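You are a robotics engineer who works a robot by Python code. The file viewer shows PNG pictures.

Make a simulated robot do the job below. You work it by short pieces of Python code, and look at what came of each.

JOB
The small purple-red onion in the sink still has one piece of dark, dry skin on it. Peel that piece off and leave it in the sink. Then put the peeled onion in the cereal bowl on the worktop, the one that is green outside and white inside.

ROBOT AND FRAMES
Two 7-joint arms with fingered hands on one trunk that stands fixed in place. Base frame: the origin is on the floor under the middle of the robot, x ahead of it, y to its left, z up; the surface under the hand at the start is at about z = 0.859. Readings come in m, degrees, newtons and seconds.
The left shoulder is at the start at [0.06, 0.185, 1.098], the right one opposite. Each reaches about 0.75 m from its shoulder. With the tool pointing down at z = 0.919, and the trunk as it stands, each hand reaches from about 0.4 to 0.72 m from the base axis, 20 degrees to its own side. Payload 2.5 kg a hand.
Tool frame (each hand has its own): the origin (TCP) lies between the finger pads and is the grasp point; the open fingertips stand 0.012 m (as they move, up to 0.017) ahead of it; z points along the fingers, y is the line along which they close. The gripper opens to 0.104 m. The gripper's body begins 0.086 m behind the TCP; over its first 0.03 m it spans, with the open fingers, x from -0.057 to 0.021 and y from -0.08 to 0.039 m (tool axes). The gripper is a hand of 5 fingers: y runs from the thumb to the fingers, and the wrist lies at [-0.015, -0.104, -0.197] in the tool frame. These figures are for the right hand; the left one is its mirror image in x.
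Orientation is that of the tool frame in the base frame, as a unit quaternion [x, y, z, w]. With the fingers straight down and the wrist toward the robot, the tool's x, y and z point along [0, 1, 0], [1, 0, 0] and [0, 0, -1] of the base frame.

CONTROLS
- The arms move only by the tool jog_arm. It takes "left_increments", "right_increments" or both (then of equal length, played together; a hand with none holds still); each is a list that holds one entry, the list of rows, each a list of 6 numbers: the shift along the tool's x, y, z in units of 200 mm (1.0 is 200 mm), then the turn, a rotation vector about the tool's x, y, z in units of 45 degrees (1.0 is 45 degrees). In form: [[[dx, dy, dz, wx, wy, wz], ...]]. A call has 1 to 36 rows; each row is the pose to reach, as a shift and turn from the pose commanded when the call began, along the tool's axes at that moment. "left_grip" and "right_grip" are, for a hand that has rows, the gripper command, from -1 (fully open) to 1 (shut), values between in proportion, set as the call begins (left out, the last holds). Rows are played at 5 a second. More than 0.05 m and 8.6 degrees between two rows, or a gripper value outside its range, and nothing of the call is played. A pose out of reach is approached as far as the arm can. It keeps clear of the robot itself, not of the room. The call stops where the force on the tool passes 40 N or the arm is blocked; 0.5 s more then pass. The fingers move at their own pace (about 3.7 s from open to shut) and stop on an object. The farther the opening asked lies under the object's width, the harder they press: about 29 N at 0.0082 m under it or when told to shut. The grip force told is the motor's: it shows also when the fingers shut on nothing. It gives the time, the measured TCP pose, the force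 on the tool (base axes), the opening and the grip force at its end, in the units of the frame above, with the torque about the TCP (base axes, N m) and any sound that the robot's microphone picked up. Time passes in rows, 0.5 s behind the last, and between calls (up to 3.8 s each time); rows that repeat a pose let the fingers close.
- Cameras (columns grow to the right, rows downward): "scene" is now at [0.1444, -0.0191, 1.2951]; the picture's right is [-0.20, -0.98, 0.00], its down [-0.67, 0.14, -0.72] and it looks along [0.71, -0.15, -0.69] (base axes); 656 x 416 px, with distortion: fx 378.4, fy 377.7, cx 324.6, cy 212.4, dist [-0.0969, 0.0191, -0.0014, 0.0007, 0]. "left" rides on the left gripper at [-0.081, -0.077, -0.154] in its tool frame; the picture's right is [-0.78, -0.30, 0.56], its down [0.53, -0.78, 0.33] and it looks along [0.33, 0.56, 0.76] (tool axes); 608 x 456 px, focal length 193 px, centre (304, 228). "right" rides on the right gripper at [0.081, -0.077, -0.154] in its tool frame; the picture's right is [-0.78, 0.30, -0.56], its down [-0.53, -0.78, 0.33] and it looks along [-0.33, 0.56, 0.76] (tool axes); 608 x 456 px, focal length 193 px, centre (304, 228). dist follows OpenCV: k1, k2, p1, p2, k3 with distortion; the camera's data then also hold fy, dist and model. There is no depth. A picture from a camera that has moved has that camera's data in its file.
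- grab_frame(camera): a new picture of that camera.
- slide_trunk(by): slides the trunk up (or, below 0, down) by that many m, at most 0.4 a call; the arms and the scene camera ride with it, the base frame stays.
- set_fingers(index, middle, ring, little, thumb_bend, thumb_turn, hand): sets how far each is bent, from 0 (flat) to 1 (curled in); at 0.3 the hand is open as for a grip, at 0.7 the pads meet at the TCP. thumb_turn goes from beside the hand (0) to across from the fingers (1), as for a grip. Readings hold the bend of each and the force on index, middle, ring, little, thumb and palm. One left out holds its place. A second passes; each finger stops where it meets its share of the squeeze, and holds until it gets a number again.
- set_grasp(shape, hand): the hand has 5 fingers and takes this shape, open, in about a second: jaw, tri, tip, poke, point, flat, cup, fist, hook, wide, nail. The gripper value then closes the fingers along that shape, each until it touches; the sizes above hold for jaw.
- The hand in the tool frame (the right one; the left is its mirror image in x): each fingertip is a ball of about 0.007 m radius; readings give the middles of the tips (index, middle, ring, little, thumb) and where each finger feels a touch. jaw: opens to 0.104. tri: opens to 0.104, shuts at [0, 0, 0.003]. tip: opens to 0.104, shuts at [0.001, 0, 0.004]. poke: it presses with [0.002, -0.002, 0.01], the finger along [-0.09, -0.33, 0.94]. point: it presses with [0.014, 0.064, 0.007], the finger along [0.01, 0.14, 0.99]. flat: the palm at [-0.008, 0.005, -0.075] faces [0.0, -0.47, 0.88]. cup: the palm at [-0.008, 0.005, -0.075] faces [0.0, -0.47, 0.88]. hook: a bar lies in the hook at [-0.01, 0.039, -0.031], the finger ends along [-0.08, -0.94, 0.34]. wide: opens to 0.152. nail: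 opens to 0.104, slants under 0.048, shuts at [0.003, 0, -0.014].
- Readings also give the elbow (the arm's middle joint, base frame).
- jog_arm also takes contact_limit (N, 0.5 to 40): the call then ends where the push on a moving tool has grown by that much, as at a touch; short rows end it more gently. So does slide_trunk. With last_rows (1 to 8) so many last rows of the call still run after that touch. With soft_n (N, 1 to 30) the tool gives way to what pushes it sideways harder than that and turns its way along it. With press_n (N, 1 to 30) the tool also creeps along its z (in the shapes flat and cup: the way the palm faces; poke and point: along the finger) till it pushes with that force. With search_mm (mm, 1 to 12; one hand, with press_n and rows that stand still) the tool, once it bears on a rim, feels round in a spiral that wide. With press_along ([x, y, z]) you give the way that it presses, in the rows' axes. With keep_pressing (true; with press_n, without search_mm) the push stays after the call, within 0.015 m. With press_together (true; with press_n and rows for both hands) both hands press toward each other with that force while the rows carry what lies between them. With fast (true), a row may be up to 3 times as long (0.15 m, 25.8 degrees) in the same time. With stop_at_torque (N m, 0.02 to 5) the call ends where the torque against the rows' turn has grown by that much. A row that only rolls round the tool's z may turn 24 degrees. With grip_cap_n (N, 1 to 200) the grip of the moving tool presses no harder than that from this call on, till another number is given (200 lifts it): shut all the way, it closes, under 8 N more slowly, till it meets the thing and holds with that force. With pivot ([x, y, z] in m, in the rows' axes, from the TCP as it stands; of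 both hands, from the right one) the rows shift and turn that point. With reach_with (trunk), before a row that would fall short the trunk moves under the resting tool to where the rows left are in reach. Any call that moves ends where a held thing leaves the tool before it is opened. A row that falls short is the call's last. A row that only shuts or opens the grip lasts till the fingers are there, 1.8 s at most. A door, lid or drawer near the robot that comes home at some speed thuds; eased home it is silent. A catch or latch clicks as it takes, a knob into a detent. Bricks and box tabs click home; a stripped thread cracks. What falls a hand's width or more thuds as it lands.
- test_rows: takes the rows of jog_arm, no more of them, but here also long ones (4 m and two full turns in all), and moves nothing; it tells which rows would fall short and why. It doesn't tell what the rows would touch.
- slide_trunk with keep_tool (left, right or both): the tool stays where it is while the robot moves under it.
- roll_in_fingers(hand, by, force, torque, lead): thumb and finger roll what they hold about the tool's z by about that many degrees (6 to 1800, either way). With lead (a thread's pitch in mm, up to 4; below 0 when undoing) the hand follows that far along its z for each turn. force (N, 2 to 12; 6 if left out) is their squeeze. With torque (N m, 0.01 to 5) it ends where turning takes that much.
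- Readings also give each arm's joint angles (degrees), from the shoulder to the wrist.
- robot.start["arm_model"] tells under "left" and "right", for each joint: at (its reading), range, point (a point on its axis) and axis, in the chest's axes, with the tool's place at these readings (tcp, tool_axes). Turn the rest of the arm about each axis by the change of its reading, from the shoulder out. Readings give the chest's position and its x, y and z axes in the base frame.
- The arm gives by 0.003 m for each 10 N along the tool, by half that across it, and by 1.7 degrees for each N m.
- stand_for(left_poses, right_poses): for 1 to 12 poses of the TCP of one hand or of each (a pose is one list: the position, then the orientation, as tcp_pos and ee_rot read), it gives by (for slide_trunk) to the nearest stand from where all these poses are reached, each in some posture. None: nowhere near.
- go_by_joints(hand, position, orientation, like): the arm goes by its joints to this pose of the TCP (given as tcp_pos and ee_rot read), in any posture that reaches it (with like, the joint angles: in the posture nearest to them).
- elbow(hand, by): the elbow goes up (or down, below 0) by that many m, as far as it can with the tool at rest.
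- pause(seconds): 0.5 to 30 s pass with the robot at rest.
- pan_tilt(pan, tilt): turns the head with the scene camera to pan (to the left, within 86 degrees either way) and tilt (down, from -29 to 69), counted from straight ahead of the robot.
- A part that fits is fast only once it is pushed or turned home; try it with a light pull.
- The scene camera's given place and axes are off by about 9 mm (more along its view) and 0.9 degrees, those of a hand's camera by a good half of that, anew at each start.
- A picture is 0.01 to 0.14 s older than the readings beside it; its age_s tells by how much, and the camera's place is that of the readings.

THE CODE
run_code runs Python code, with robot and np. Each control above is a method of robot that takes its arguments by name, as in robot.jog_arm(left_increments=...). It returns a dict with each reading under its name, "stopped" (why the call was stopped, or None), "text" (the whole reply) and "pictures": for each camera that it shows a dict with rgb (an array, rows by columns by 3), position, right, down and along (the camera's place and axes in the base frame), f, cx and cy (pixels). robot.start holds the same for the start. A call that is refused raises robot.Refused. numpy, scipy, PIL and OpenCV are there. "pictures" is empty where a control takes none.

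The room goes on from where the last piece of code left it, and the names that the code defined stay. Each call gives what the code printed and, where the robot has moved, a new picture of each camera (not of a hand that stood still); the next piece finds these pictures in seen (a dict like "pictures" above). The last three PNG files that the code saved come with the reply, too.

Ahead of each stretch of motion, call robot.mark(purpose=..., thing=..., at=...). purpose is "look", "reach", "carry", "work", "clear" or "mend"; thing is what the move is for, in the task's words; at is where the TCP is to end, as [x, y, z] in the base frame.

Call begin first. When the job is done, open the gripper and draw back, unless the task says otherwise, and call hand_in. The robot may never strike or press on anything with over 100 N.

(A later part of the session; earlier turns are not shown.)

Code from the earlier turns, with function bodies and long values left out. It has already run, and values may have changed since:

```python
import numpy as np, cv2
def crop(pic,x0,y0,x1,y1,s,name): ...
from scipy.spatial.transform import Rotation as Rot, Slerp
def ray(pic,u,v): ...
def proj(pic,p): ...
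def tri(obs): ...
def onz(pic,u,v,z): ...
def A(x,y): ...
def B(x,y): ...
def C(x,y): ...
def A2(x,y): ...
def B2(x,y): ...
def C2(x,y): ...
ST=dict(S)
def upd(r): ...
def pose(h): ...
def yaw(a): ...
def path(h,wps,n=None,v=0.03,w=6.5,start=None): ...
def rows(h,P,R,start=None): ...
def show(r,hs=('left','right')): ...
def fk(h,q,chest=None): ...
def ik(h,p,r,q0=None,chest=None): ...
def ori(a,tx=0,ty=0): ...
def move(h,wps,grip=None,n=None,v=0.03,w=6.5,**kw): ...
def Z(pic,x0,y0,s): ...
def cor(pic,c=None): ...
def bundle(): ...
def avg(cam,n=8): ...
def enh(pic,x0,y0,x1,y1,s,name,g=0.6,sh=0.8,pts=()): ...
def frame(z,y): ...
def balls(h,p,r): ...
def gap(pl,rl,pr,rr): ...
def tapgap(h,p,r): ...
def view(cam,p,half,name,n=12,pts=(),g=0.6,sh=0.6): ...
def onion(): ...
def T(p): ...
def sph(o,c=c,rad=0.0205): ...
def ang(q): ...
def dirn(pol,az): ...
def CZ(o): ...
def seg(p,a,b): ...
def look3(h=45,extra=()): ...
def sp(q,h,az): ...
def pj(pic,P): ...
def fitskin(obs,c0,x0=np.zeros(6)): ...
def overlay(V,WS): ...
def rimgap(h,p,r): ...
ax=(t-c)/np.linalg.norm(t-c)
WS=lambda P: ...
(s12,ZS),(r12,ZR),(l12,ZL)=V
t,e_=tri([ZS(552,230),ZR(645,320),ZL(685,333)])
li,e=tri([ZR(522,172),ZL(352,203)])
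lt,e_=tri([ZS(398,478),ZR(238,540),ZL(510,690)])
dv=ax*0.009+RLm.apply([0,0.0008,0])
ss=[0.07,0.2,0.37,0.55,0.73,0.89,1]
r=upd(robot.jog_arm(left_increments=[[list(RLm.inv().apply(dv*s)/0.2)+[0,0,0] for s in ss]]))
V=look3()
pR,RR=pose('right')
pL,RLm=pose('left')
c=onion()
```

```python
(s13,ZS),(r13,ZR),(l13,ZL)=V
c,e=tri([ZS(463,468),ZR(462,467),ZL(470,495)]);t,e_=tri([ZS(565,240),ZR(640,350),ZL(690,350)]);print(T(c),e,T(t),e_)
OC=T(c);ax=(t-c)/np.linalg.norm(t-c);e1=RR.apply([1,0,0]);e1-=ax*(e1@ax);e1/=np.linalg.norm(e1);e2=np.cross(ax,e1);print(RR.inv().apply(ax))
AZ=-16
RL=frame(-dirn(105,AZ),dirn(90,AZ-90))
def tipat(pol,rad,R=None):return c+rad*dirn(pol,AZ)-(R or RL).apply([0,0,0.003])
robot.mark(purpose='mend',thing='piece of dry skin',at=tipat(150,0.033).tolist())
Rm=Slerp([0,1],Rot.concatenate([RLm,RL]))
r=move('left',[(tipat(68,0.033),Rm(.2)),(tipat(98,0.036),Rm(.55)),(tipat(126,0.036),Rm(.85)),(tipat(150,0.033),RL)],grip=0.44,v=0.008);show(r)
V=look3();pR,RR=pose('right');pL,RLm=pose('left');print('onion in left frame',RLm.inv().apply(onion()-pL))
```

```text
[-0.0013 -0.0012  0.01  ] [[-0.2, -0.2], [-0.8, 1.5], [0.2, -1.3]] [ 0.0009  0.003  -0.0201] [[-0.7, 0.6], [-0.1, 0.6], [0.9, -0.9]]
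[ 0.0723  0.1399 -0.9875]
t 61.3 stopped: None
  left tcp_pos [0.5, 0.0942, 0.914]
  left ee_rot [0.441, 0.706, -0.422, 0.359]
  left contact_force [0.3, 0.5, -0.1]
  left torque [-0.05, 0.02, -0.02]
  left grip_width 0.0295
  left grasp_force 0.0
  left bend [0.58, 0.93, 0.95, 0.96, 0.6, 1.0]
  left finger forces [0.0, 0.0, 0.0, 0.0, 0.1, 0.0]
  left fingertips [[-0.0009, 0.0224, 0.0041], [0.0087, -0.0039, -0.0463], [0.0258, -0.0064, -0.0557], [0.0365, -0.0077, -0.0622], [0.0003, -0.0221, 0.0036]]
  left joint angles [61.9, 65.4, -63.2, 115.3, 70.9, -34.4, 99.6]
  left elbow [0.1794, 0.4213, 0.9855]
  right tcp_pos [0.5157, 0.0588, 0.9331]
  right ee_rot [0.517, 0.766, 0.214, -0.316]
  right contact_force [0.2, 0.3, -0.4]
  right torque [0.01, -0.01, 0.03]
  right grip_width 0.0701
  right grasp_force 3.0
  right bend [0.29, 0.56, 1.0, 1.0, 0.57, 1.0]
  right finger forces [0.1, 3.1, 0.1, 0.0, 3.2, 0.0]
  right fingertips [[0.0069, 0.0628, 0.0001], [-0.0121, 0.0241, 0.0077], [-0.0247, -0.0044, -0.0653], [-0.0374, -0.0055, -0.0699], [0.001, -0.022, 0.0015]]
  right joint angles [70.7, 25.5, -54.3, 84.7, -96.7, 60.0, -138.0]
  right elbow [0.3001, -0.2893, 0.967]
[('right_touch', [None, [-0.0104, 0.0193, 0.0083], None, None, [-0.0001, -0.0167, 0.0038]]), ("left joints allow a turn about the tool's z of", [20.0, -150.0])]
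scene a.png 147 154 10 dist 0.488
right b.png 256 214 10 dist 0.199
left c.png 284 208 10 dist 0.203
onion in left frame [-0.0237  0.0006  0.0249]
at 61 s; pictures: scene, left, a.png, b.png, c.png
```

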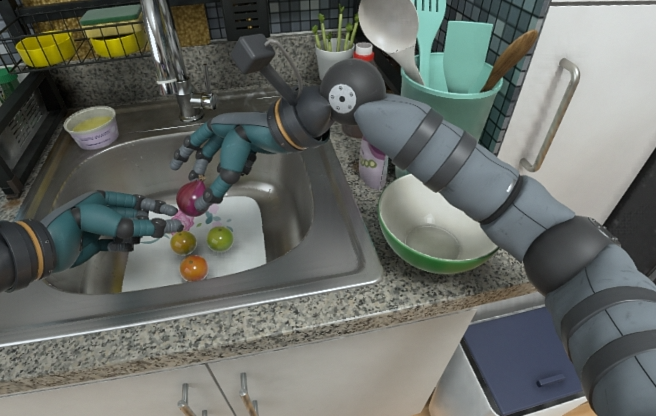

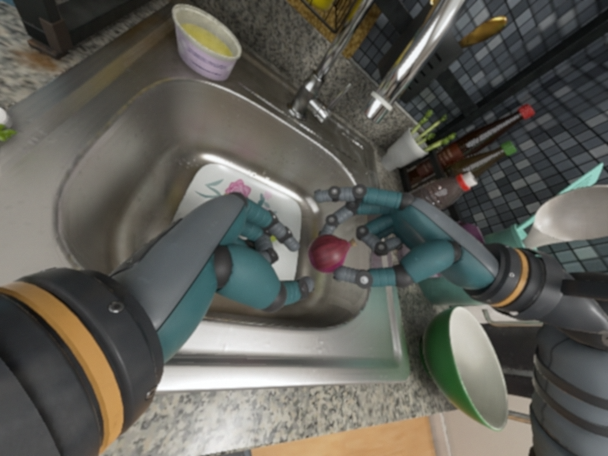

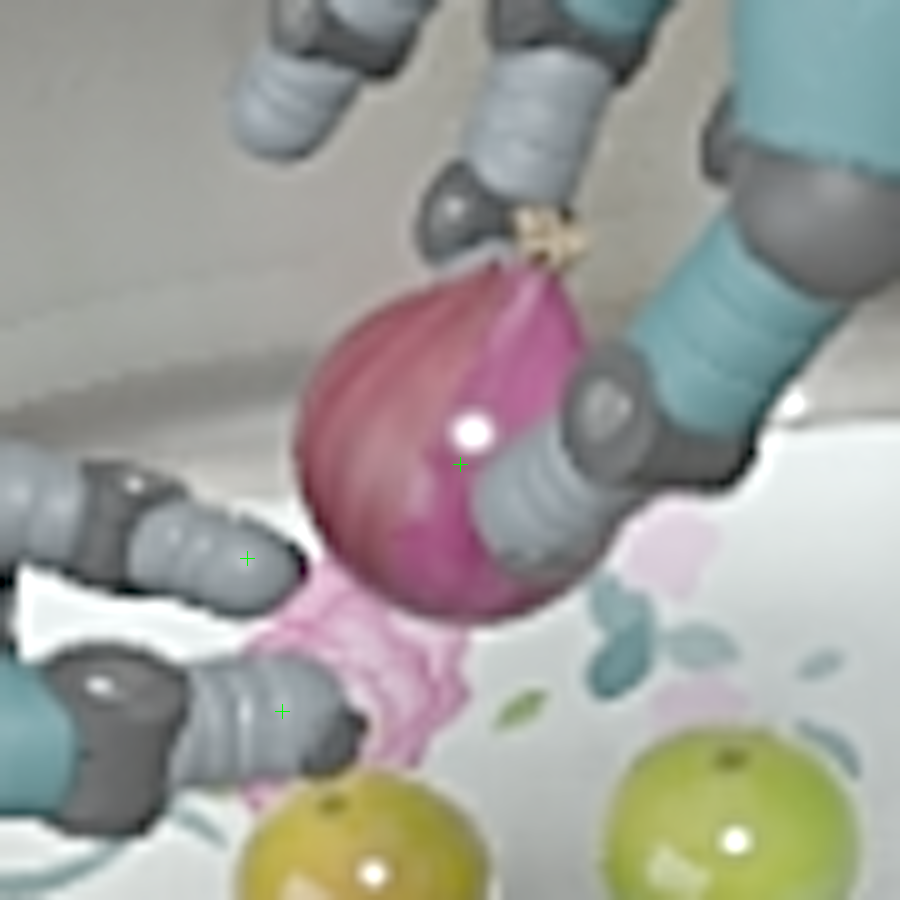

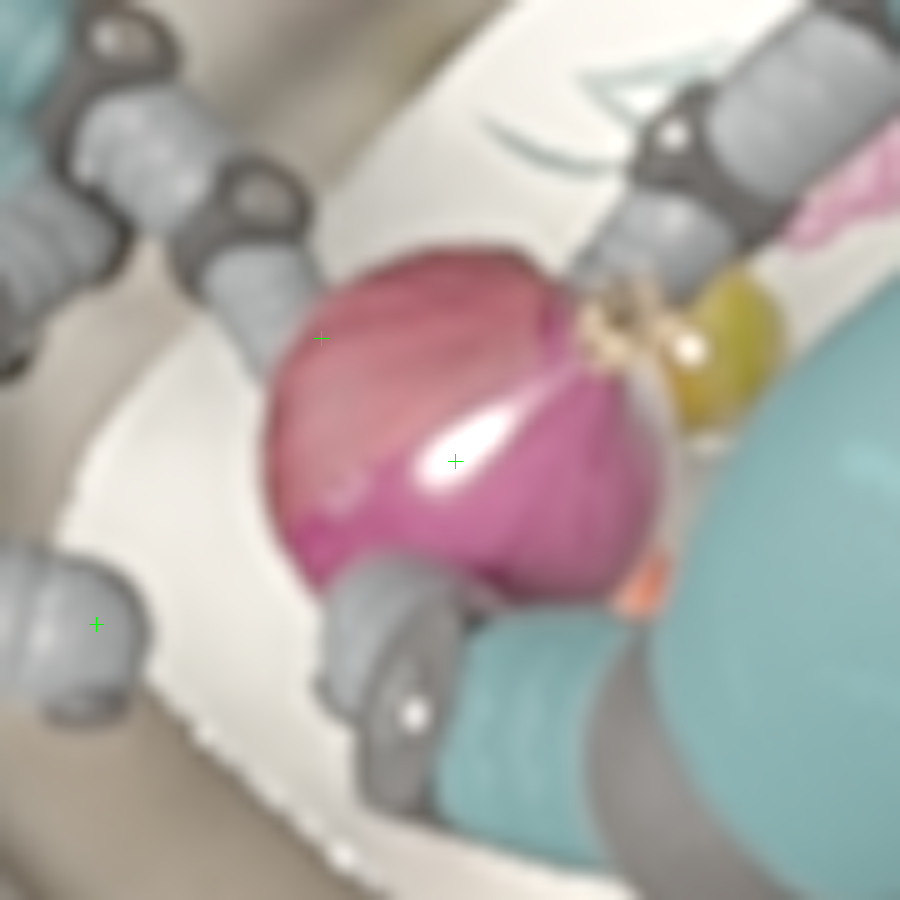

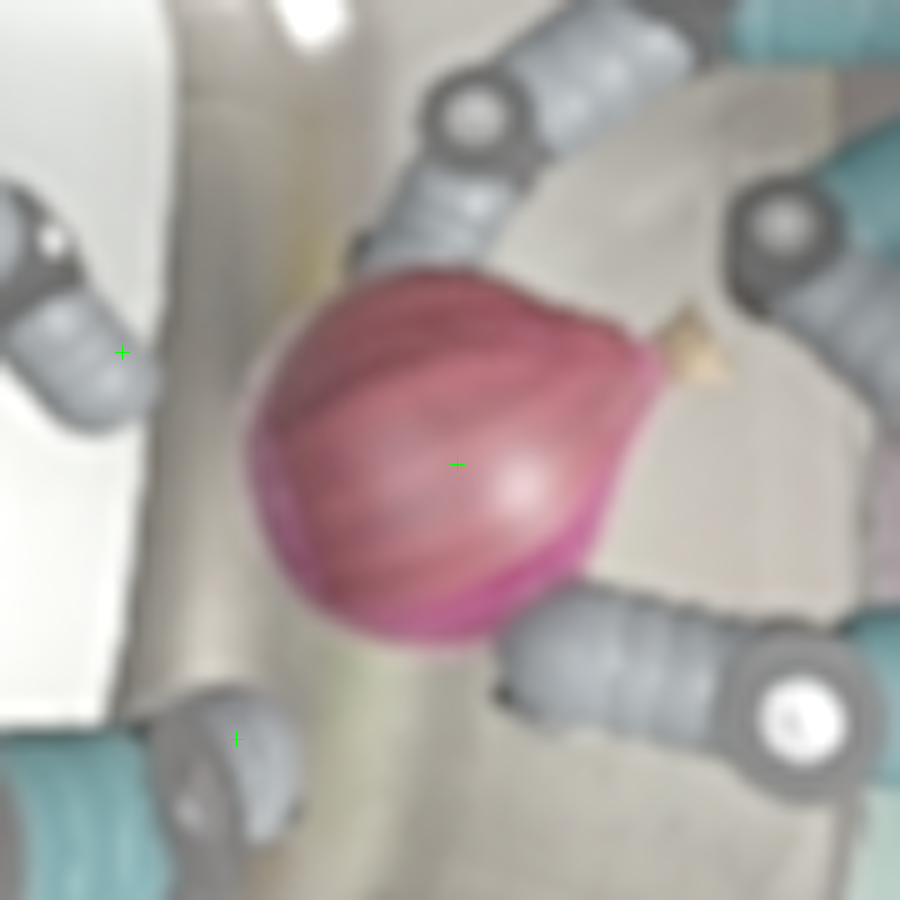

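```python
(s14,ZS),(r14,ZR),(l14,ZL)=V
c,e=tri([ZS(458,463),ZR(460,443),ZL(436,460)]);t,e_=tri([ZS(550,235),ZR(626,323),ZL(692,348)]);print(T(c),e,T(t),e_)
li,e=tri([ZS(245,563),ZL(100,378)]);lt,e_=tri([ZS(288,715),ZR(78,630),ZL(228,765)]);fl=ST['left_fingertips'];print('vis-read',RLm.inv().apply(li-pL)-fl[0],RLm.inv().apply(lt-pL)-fl[4])
OC=T(c);ax=(t-c)/np.linalg.norm(t-c);e1=RR.apply([1,0,0]);e1-=ax*(e1@ax);e1/=np.linalg.norm(e1);e2=np.cross(ax,e1);print(RR.inv().apply(ax))
for o in[ZL(272,420),ZL(292,510),ZL(325,600),ZL(440,585),ZS(410,500),ZS(390,570),ZR(300,520)]:print(o[0]['name'],ang(sph(o,c,0.0203)))
AZ=-12
robot.mark(purpose='reach',thing='piece of dry skin',at=tipat(150,0.0265).tolist())
r=move('left',[(tipat(150,0.0265),RL)],grip=1,n=7,grip_cap_n=8);show(r)
V=look3();pR,RR=pose('right');pL,RLm=pose('left');fl=ST['left_fingertips'];print([ang(pL+RLm.apply(fl[i])-c) for i in(0,4)])
```

```text
[-0.002   0.0007  0.0114] [[-0.3, 0.3], [-0.1, 0.8], [0.4, -0.9]] [ 0.0013  0.0043 -0.0184] [[-0.6, 1.4], [0.3, 0.3], [1.3, -1.2]]
vis-read [ 0.0015 -0.0015 -0.0008] [ 0.0004 -0.0017 -0.0005]
[ 0.109   0.1204 -0.9867]
left (131, -30, np.float64(0.0203))
left (136, 7, np.float64(0.0203))
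left (144, 61, np.float64(0.0203))
left (100, 45, np.float64(0.0203))
scene (87, 49, np.float64(0.0203))
scene (116, 51, np.float64(0.0203))
right (89, 48, np.float64(0.0203))
t 63.6 stopped: None
  left tcp_pos [0.503, 0.091, 0.9143]
  left ee_rot [0.443, 0.705, -0.421, 0.36]
  left contact_force [-1.3, 2.1, -0.5]
  left torque [-0.02, -0.02, 0.0]
  left grip_width 0.0
  left grasp_force 3.3
  left bend [0.69, 0.93, 0.95, 0.97, 0.7, 1.0]
  left finger forces [0.0, 0.0, 0.1, 0.1, 0.0, 0.1]
  left fingertips [[-0.0015, 0.0031, 0.0039], [0.0093, -0.0048, -0.0477], [0.0258, -0.0064, -0.0557], [0.0376, -0.0076, -0.0634], [-0.0005, -0.009, 0.0036]]
  left joint angles [61.9, 64.1, -63.2, 114.3, 70.1, -34.3, 99.7]
  left elbow [0.1822, 0.4207, 0.9852]
  right tcp_pos [0.5159, 0.0584, 0.9332]
  right ee_rot [0.517, 0.766, 0.215, -0.316]
  right contact_force [0.2, -0.6, -0.1]
  right torque [0.02, 0.02, 0.01]
  right grip_width 0.07
  right grasp_force 3.2
  right bend [0.29, 0.56, 1.0, 1.0, 0.57, 1.0]
  right finger forces [0.0, 3.5, 0.1, 0.1, 3.2, 0.0]
  right fingertips [[0.0069, 0.0628, 0.0001], [-0.0121, 0.0241, 0.0077], [-0.0247, -0.0044, -0.0653], [-0.0374, -0.0055, -0.0699], [0.001, -0.022, 0.0015]]
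  right joint angles [70.7, 25.5, -54.3, 84.6, -96.7, 60.0, -138.1]
  right elbow [0.2997, -0.2842, 0.9671]
[('right_touch', [None, [-0.0102, 0.0186, 0.0083], None, None, [-0.0005, -0.0169, 0.0041]]), ("left joints allow a turn about the tool's z of", [20.0, -140.0])]
scene a.png 147 154 10 dist 0.49
right b.png 256 213 10 dist 0.202
left c.png 279 211 10 dist 0.201
[(150, -22, np.float64(0.0258)), (144, 24, np.float64(0.0285))]
at 80 s; pictures: scene, left, a.png, b.png, c.png
```

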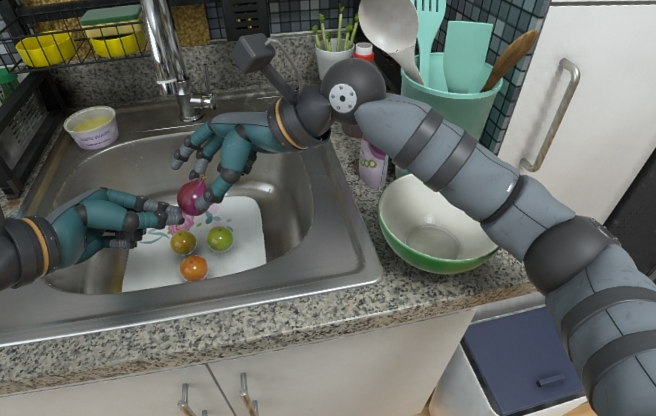

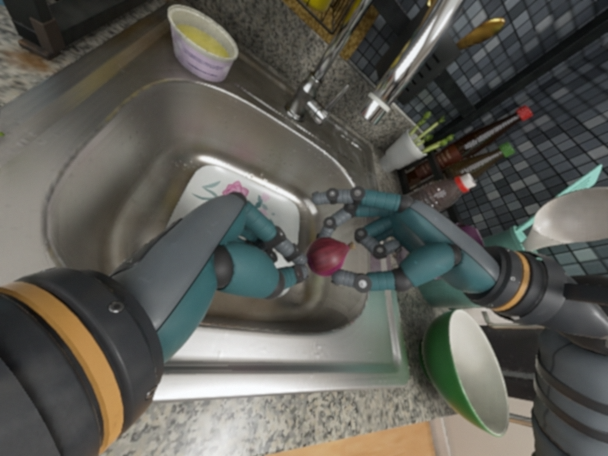

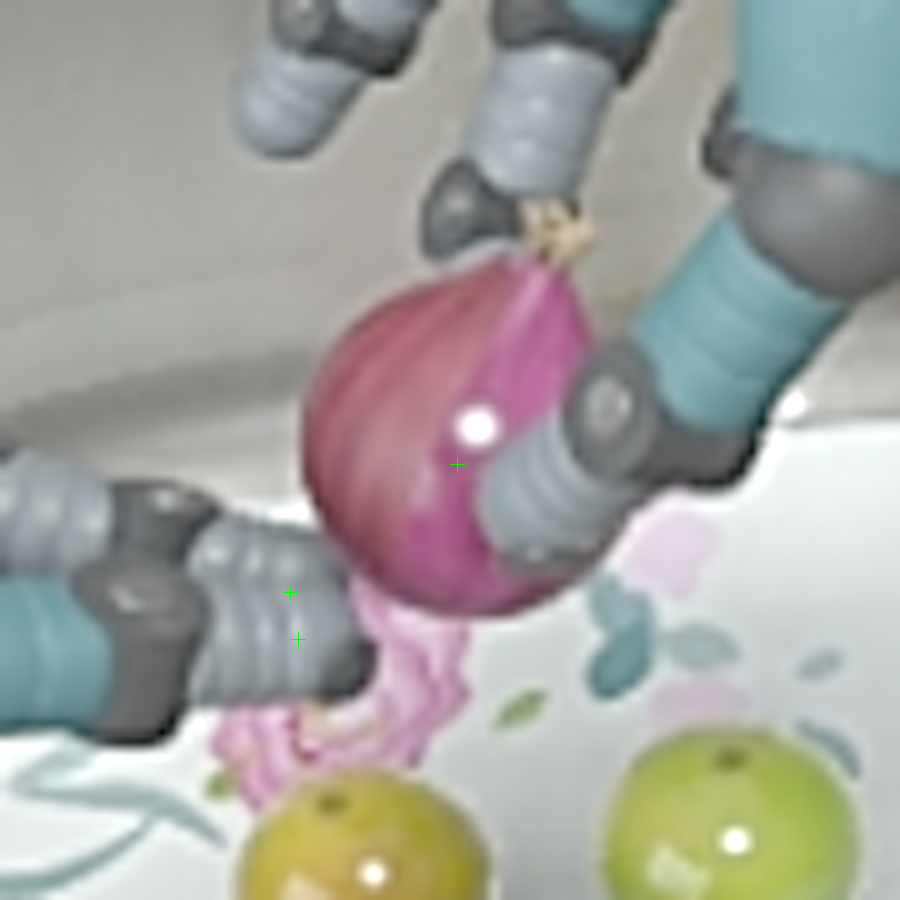

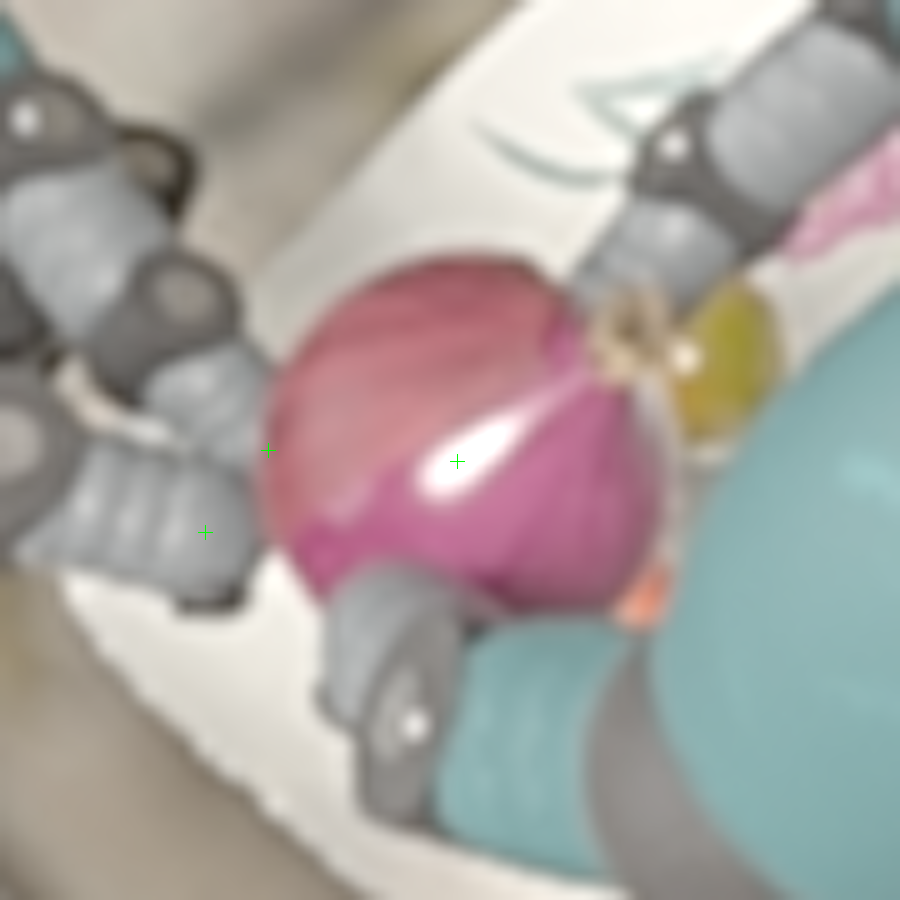

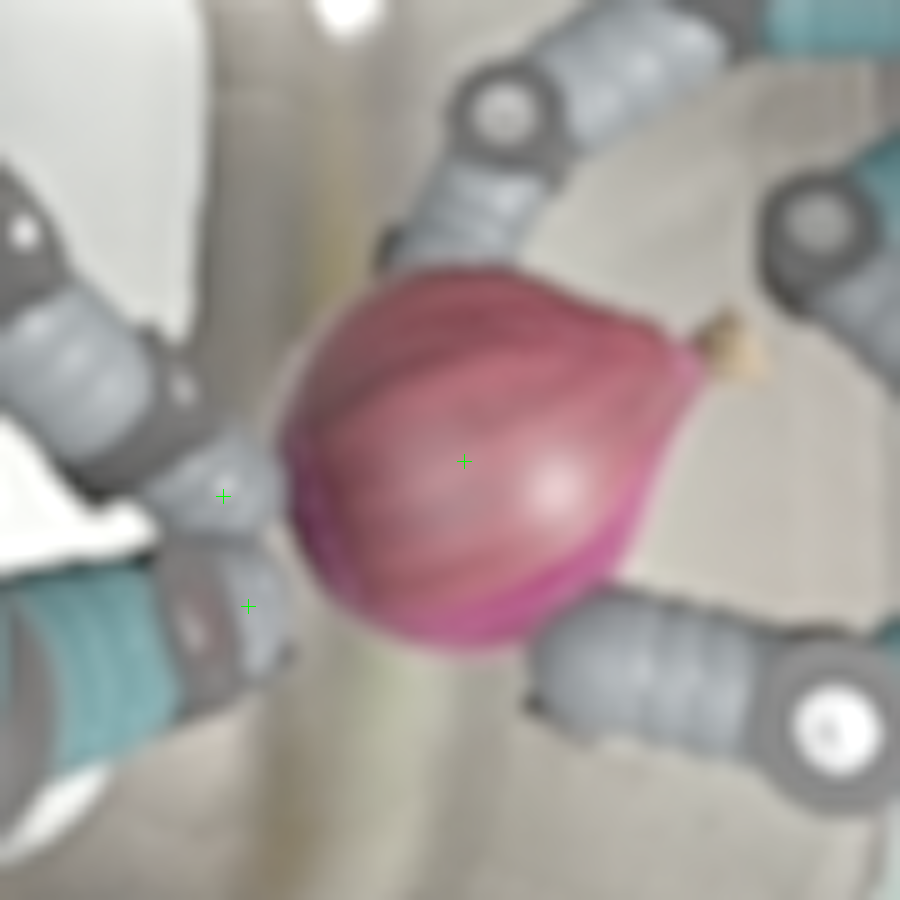

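```python
def look3(h=45,n=2):
    pL,RLm=pose('left');fl=ST['left_fingertips'];pts=[pL+RLm.apply(fl[0]),pL+RLm.apply(fl[4]),onion()]
    return [view(k,onion(),h,f,pts=pts,n=n,sh=0.4) for k,f in(('scene','a.png'),('right','b.png'),('left','c.png'))]
IDX=np.array(fl[0])
def idxat(pol,rad,az=-24):return c+rad*dirn(pol,az)-RL.apply(IDX)
pl=[(148,0.0252),(144,0.0246),(139,0.0244),(133,0.0244),(127,0.0244),(121,0.0244),(116,0.0244),(112,0.0244),(110,0.0244)]
P=np.array([idxat(*x) for x in pl]);R=Rot.concatenate([RLm]*len(P))
robot.mark(purpose='work',thing='piece of dry skin',at=P[-1].tolist())
r=upd(robot.jog_arm(left_increments=rows('left',P,R),contact_limit=4));show(r)
V=look3();pR,RR=pose('right');pL,RLm=pose('left');fl=ST['left_fingertips'];print([ang(pL+RLm.apply(fl[i])-c) for i in(0,4)])
```

```text
t 83.1 stopped: None
  left tcp_pos [0.5107, 0.094, 0.9311]
  left ee_rot [0.443, 0.704, -0.421, 0.361]
  left contact_force [-0.4, 2.4, 0.1]
  left torque [0.01, 0.02, 0.0]
  left grip_width 0.0
  left grasp_force 4.0
  left bend [0.69, 0.94, 0.96, 0.97, 0.7, 1.0]
  left finger forces [0.0, 0.0, 0.0, 0.1, 0.0, 0.1]
  left fingertips [[-0.0036, 0.003, 0.0042], [0.0089, -0.0042, -0.0489], [0.0245, -0.0072, -0.0564], [0.0371, -0.008, -0.0636], [0.0009, -0.0085, 0.0031]]
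  left joint angles [64.4, 63.4, -62.1, 112.9, 73.3, -36.8, 98.0]
  left elbow [0.1857, 0.4183, 0.986]
  right tcp_pos [0.5158, 0.0579, 0.9328]
  right ee_rot [0.519, 0.765, 0.215, -0.316]
  right contact_force [-0.3, -2.0, -0.9]
  right torque [-0.01, 0.0, 0.0]
  right grip_width 0.0701
  right grasp_force 4.0
  right bend [0.29, 0.56, 1.0, 1.0, 0.57, 1.0]
  right finger forces [0.1, 3.9, 0.1, 0.0, 4.3, 0.0]
  right fingertips [[0.0069, 0.0628, 0.0001], [-0.0121, 0.0241, 0.0077], [-0.0247, -0.0044, -0.0653], [-0.0374, -0.0055, -0.0699], [0.001, -0.022, 0.0015]]
  right joint angles [70.7, 25.6, -54.3, 84.7, -96.6, 60.1, -138.1]
  right elbow [0.2983, -0.2878, 0.969]
[('right_touch', [None, [-0.0087, 0.0193, 0.0071], None, None, [0.0014, -0.0165, 0.0042]]), ("left joints allow a turn about the tool's z of", [20.0, -140.0])]
scene a.png 147 155 10 dist 0.49
right b.png 256 213 10 dist 0.202
left c.png 271 222 10 dist 0.213
[(104, -27, np.float64(0.0259)), (112, -1, np.float64(0.0276))]
at 83 s; pictures: scene, left, a.png, b.png, c.png
```

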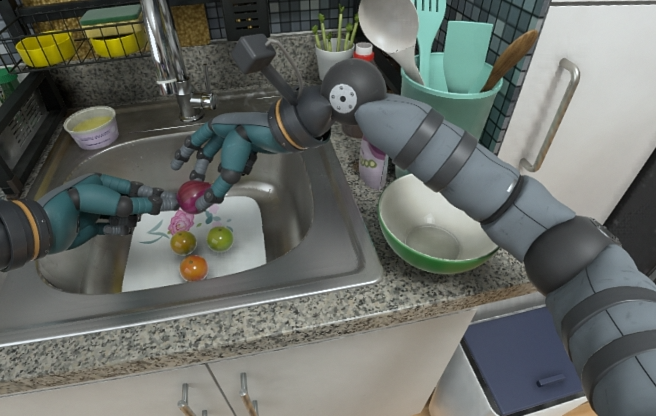

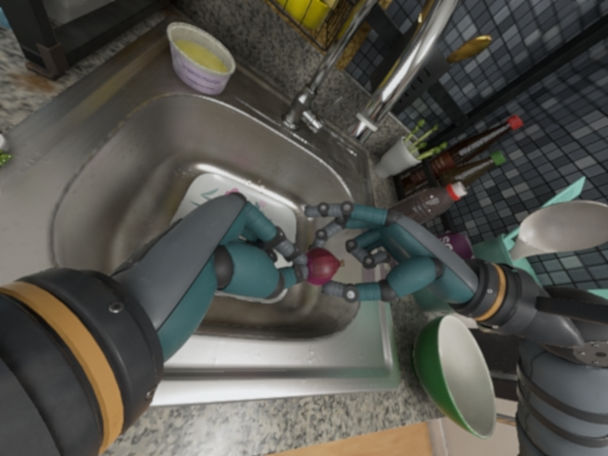

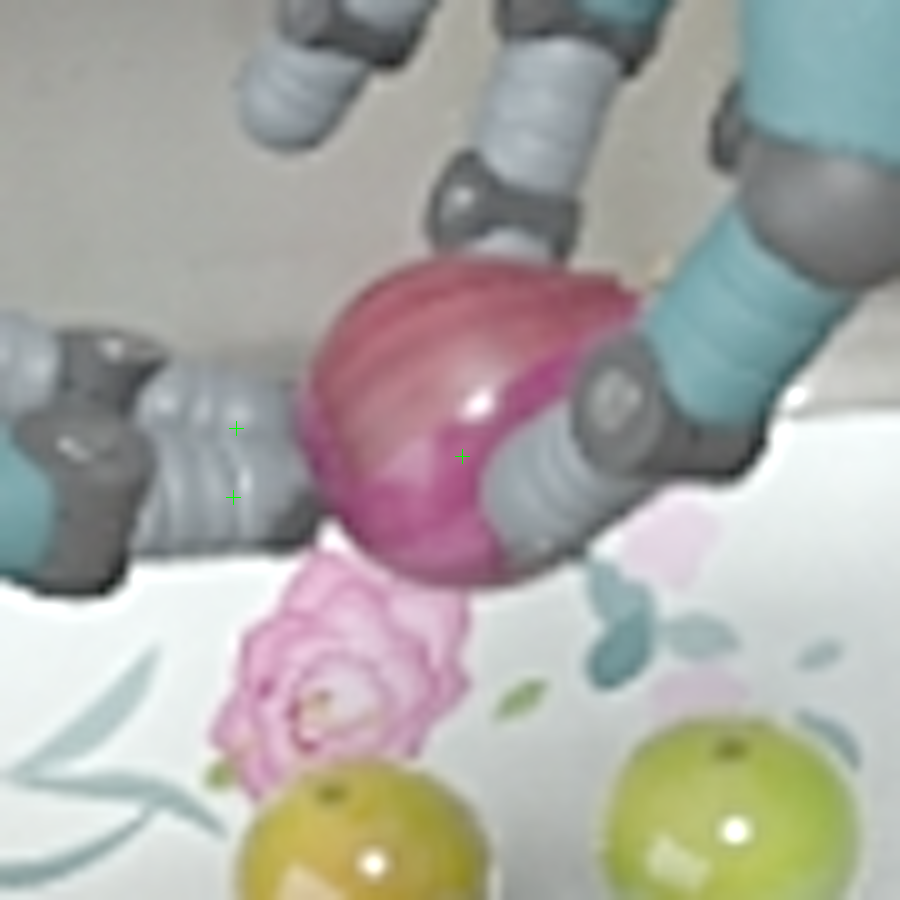

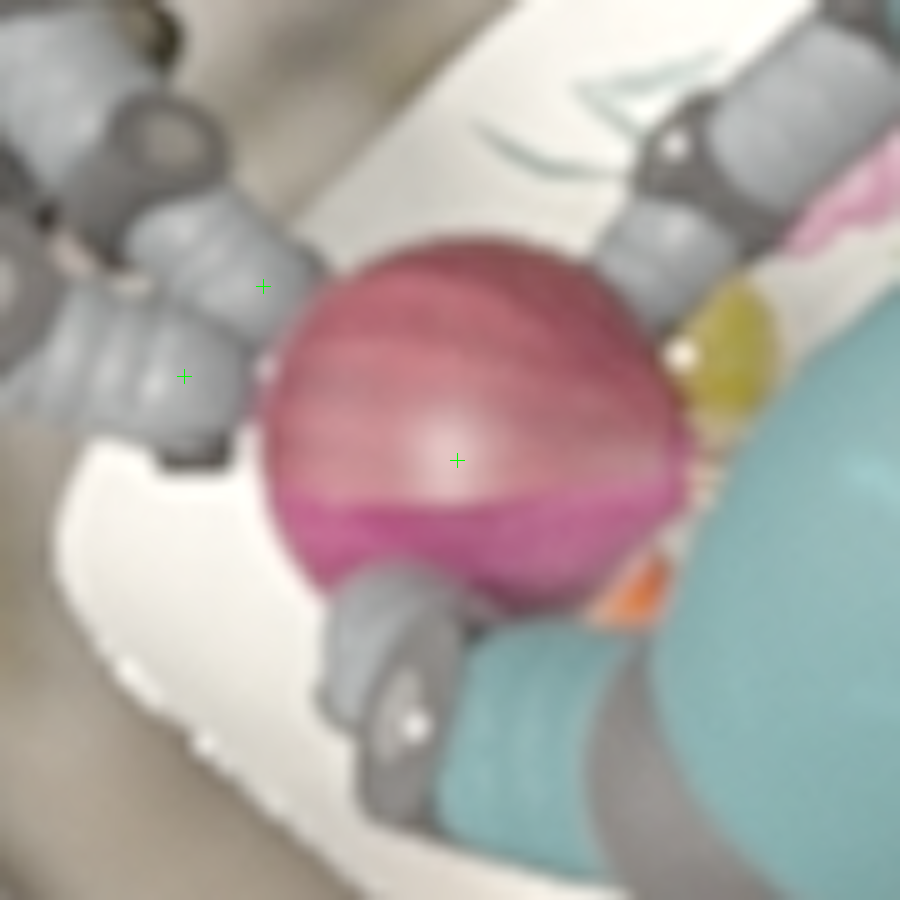

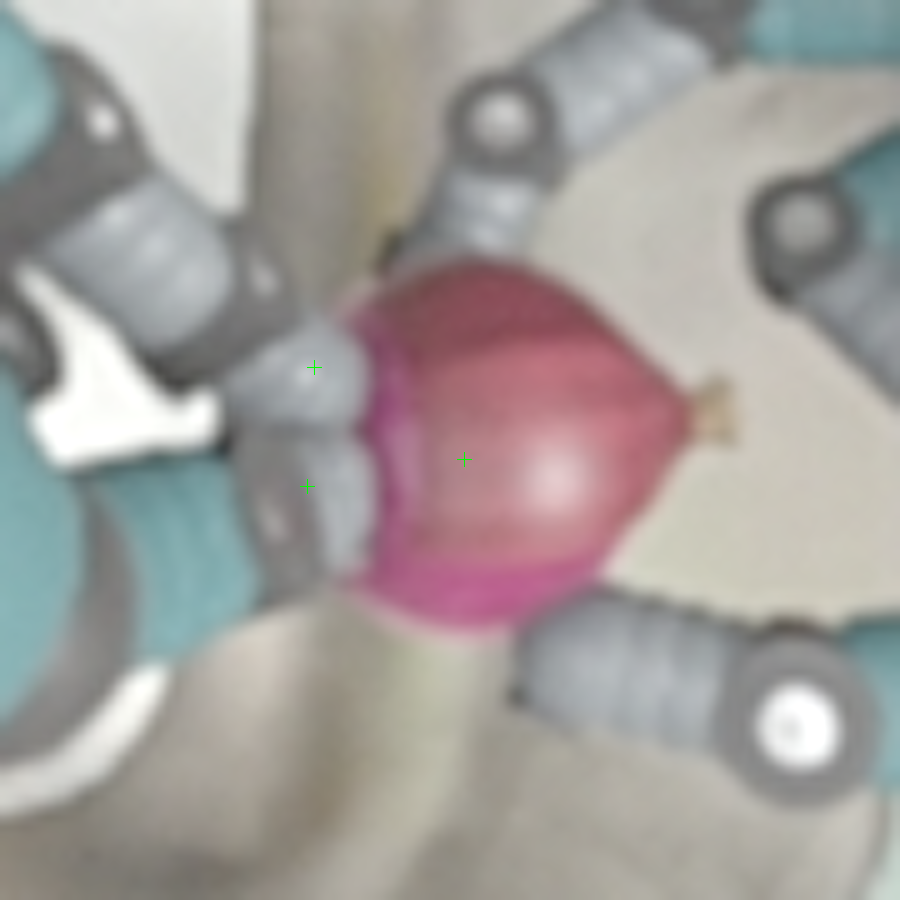

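```python
(s15,ZS),(r15,ZR),(l15,ZL)=V
c,e=tri([ZS(462,422),ZR(462,432),ZL(478,442)]);t,e_=tri([ZS(672,300),ZR(718,475),ZL(718,412)]);print(T(c),e,T(t),e_,np.linalg.norm(t-c))
OC=T(c);ax=(t-c)/np.linalg.norm(t-c);e1=RR.apply([0.7,0,-0.7]);e1-=ax*(e1@ax);e1/=np.linalg.norm(e1);e2=np.cross(ax,e1);print(RR.inv().apply(ax),ax,e1,e2)
for o in[ZL(370,315),ZL(410,380),ZL(422,460),ZL(410,560),ZL(500,568),ZL(580,555),ZS(358,478),ZS(450,430),ZS(560,355),ZS(315,400),ZR(280,492),ZR(420,508),ZR(560,495)]:print(o[0]['name'],ang(sph(o,c,0.0203)))
print('right',[ang(pR+RR.apply(x)-c) for x in ([0.0085,0.0235,0.004],ST['right_fingertips'][1],ST['right_fingertips'][4])])
print('left',[ang(pL+RLm.apply(fl[i])-c) for i in(0,4)])
B0=np.array([e1,e2,ax]).T
WS=lambda P:c+Rot.from_rotvec(ax*np.radians(-3)).apply(P@B0.T)
overlay(V,WS)
```

```text
[-0.0001  0.0022  0.0085] [[-0.4, 0.6], [0.2, 0.1], [0.6, -0.4]] [-0.0134 -0.0011 -0.0176] [[-0.9, 0.4], [1.2, -0.2], [0.3, 0.4]] 0.02940953352412537
[-0.4513 -0.1099 -0.8856] [ 0.2465 -0.9188  0.3082] [-0.081   0.2974  0.9513] [-0.9658 -0.2595 -0.0011]
left (132, -57, np.float64(0.0203))
left (130, -13, np.float64(0.0203))
left (130, 17, np.float64(0.0203))
left (131, 60, np.float64(0.0203))
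left (106, 53, np.float64(0.0203))
left (82, 50, np.float64(0.0203))
scene (120, 49, np.float64(0.0203))
scene (83, 52, np.float64(0.0203))
scene (33, 47, np.float64(0.0203))
scene (120, 12, np.float64(0.0203))
right (112, 54, np.float64(0.0203))
right (65, 52, np.float64(0.0203))
right (29, 54, np.float64(0.0203))
right [(96, -63, np.float64(0.0234)), (82, -113, np.float64(0.025)), (71, 82, np.float64(0.0252))]
left [(147, -27, np.float64(0.0261)), (150, 24, np.float64(0.0286))]
at 83 s; pictures: a.png, b.png, c.png
```

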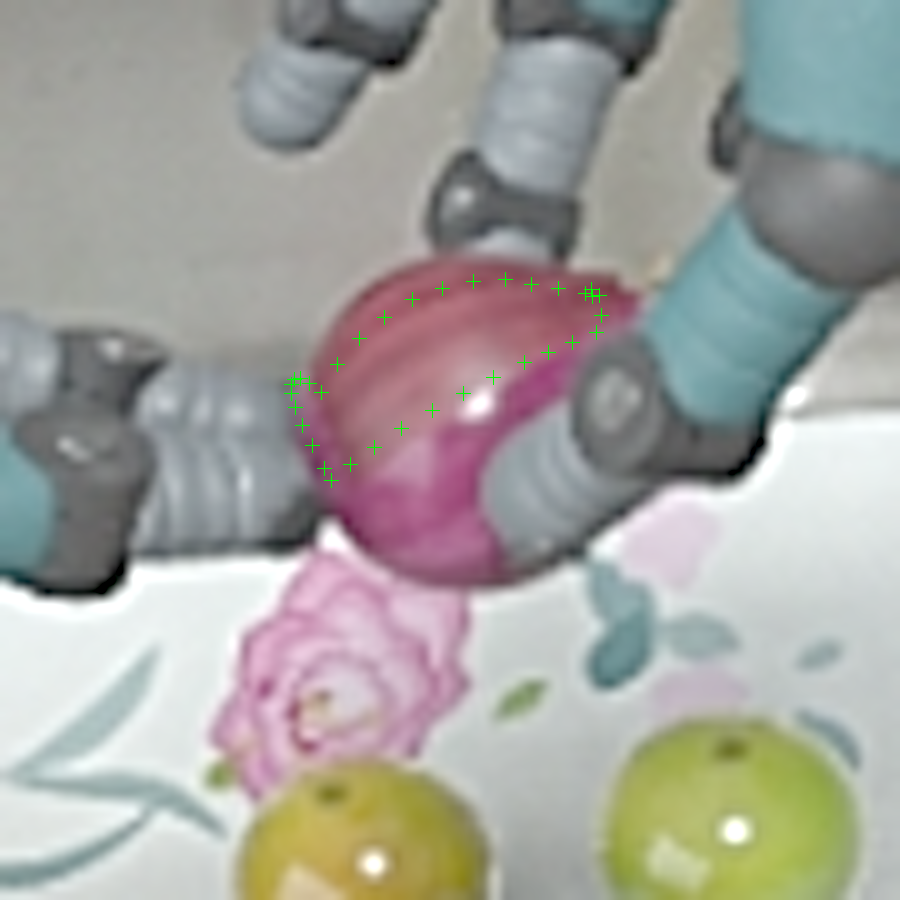

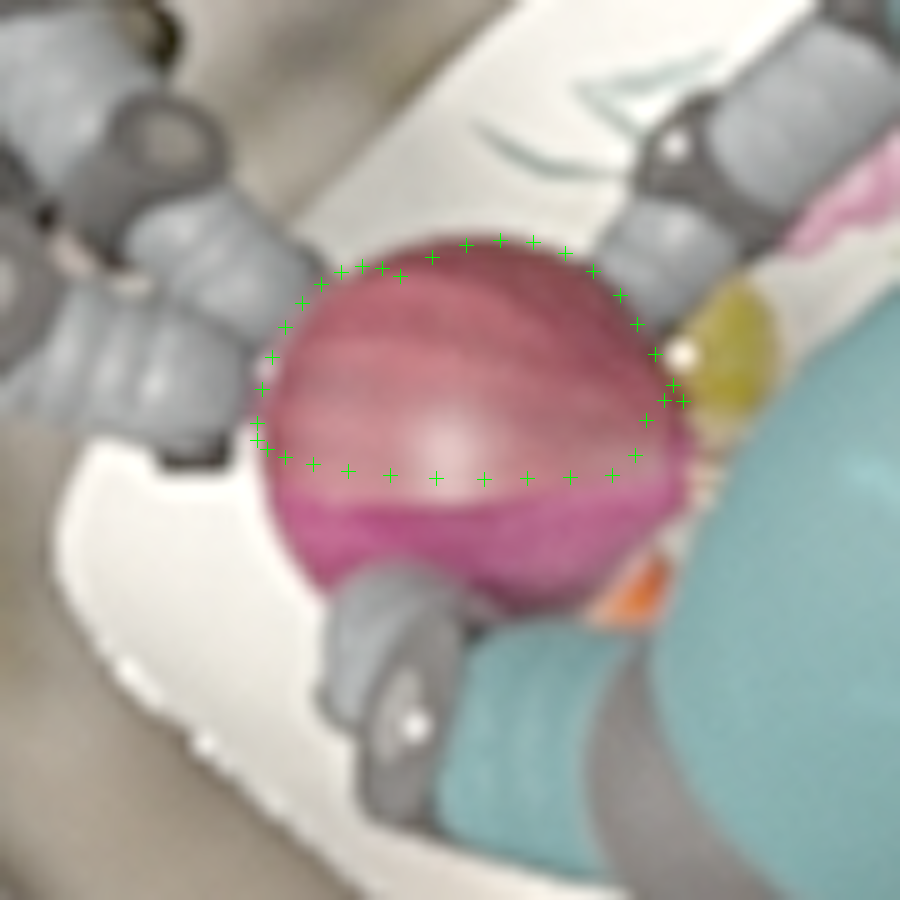

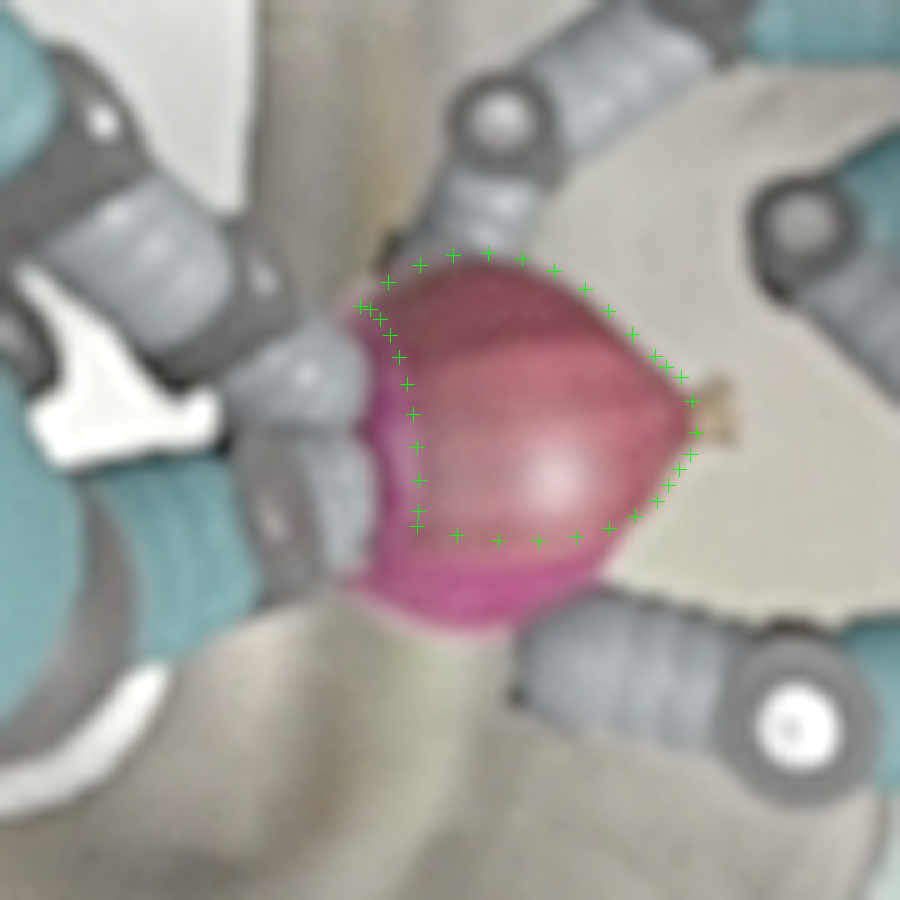

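```python
a0=pR+RR.apply([0.0008,-0.0165,0.0041]);a1=pR+RR.apply([-0.0093,0.019,0.0075]);u=(a1-a0)/np.linalg.norm(a1-a0)
IDX=np.array([-0.003,0.003,0.004]);b0=pL+RLm.apply(IDX)
Nn=12;ss=(1-np.cos(np.pi*np.arange(1,Nn+1)/Nn))/2*0.5+0.5*np.arange(1,Nn+1)/Nn
P=[];R=[]
for s in ss:
    Q=Rot.from_rotvec(u*np.radians(54*s));b=a0+Q.apply(b0-a0);Rr_=Rot.from_rotvec(u*np.radians(28*s))*RLm
    P.append(b-Rr_.apply(IDX));R.append(Rr_)
P=np.array(P);R=Rot.concatenate(R)
print(T(b0),T(b),Q.apply(ax),T(a0+Q.apply(c-a0)),'cam gap',np.linalg.norm(P[-1]+R[-1].apply([-.081,-.077,-.154])-pR-RR.apply([.081,-.077,-.154])))
tx=robot.test_rows(left_increments=rows('left',P,R))['text'];print(tx[:60])
if T(b)[2]<T(b0)[2] and tx.startswith('every'):
    robot.mark(purpose='work',thing='onion',at=P[-1].tolist())
    r=upd(robot.jog_arm(left_increments=rows('left',P,R),contact_limit=3));show(r)
    V=look3();pR,RR=pose('right');pL,RLm=pose('left');fl=ST['left_fingertips']
```

```text
[0.0204 0.0112 0.0224] [ 0.0218  0.0143 -0.0056] [-0.0118 -0.8312 -0.5559] [0.0002 0.0027 0.004 ] cam gap 0.12760433349125286
every row is in reach
left fingertips at the last pose, as n
t 86.0 stopped: None
  left tcp_pos [0.5191, 0.0769, 0.9547]
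  left ee_rot [0.535, 0.77, -0.294, 0.187]
  left contact_force [-0.6, 0.5, 1.7]
  left torque [-0.02, -0.02, 0.02]
  left grip_width 0.0
  left grasp_force 3.6
  left bend [0.68, 1.0, 1.0, 1.0, 0.7, 1.0]
  left finger forces [0.1, 0.0, 0.0, 0.0, 0.0, 0.0]
  left fingertips [[-0.0024, 0.0035, 0.0045], [0.0087, -0.0028, -0.0572], [0.025, -0.0058, -0.0645], [0.0365, -0.0061, -0.069], [0.0014, -0.006, 0.0041]]
  left joint angles [86.6, 46.5, -67.4, 100.2, 78.0, -71.5, 86.1]
  left elbow [0.2611, 0.3669, 1.0345]
  right tcp_pos [0.5157, 0.0583, 0.9328]
  right ee_rot [0.518, 0.766, 0.215, -0.316]
  right contact_force [0.1, -1.6, -1.0]
  right torque [-0.03, -0.02, 0.02]
  right grip_width 0.0695
  right grasp_force 3.4
  right bend [0.29, 0.55, 1.0, 1.0, 0.58, 1.0]
  right finger forces [0.0, 3.4, 0.0, 0.0, 3.4, 0.0]
  right fingertips [[0.0069, 0.0628, 0.0001], [-0.0121, 0.0241, 0.0077], [-0.0247, -0.0044, -0.0653], [-0.0374, -0.0055, -0.0699], [0.001, -0.022, 0.0015]]
  right joint angles [70.6, 25.6, -54.3, 84.8, -96.7, 59.9, -138.0]
  right elbow [0.2983, -0.2878, 0.969]
[('right_touch', [None, [-0.0085, 0.02, 0.007], None, None, [0.0009, -0.0162, 0.0043]]), ("left joints allow a turn about the tool's z of", [130.0, -90.0])]
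scene a.png 146 152 10 dist 0.489
right b.png 257 211 10 dist 0.199
left c.png 261 225 10 dist 0.218
at 89 s; pictures: scene, left, a.png, b.png, c.png
```

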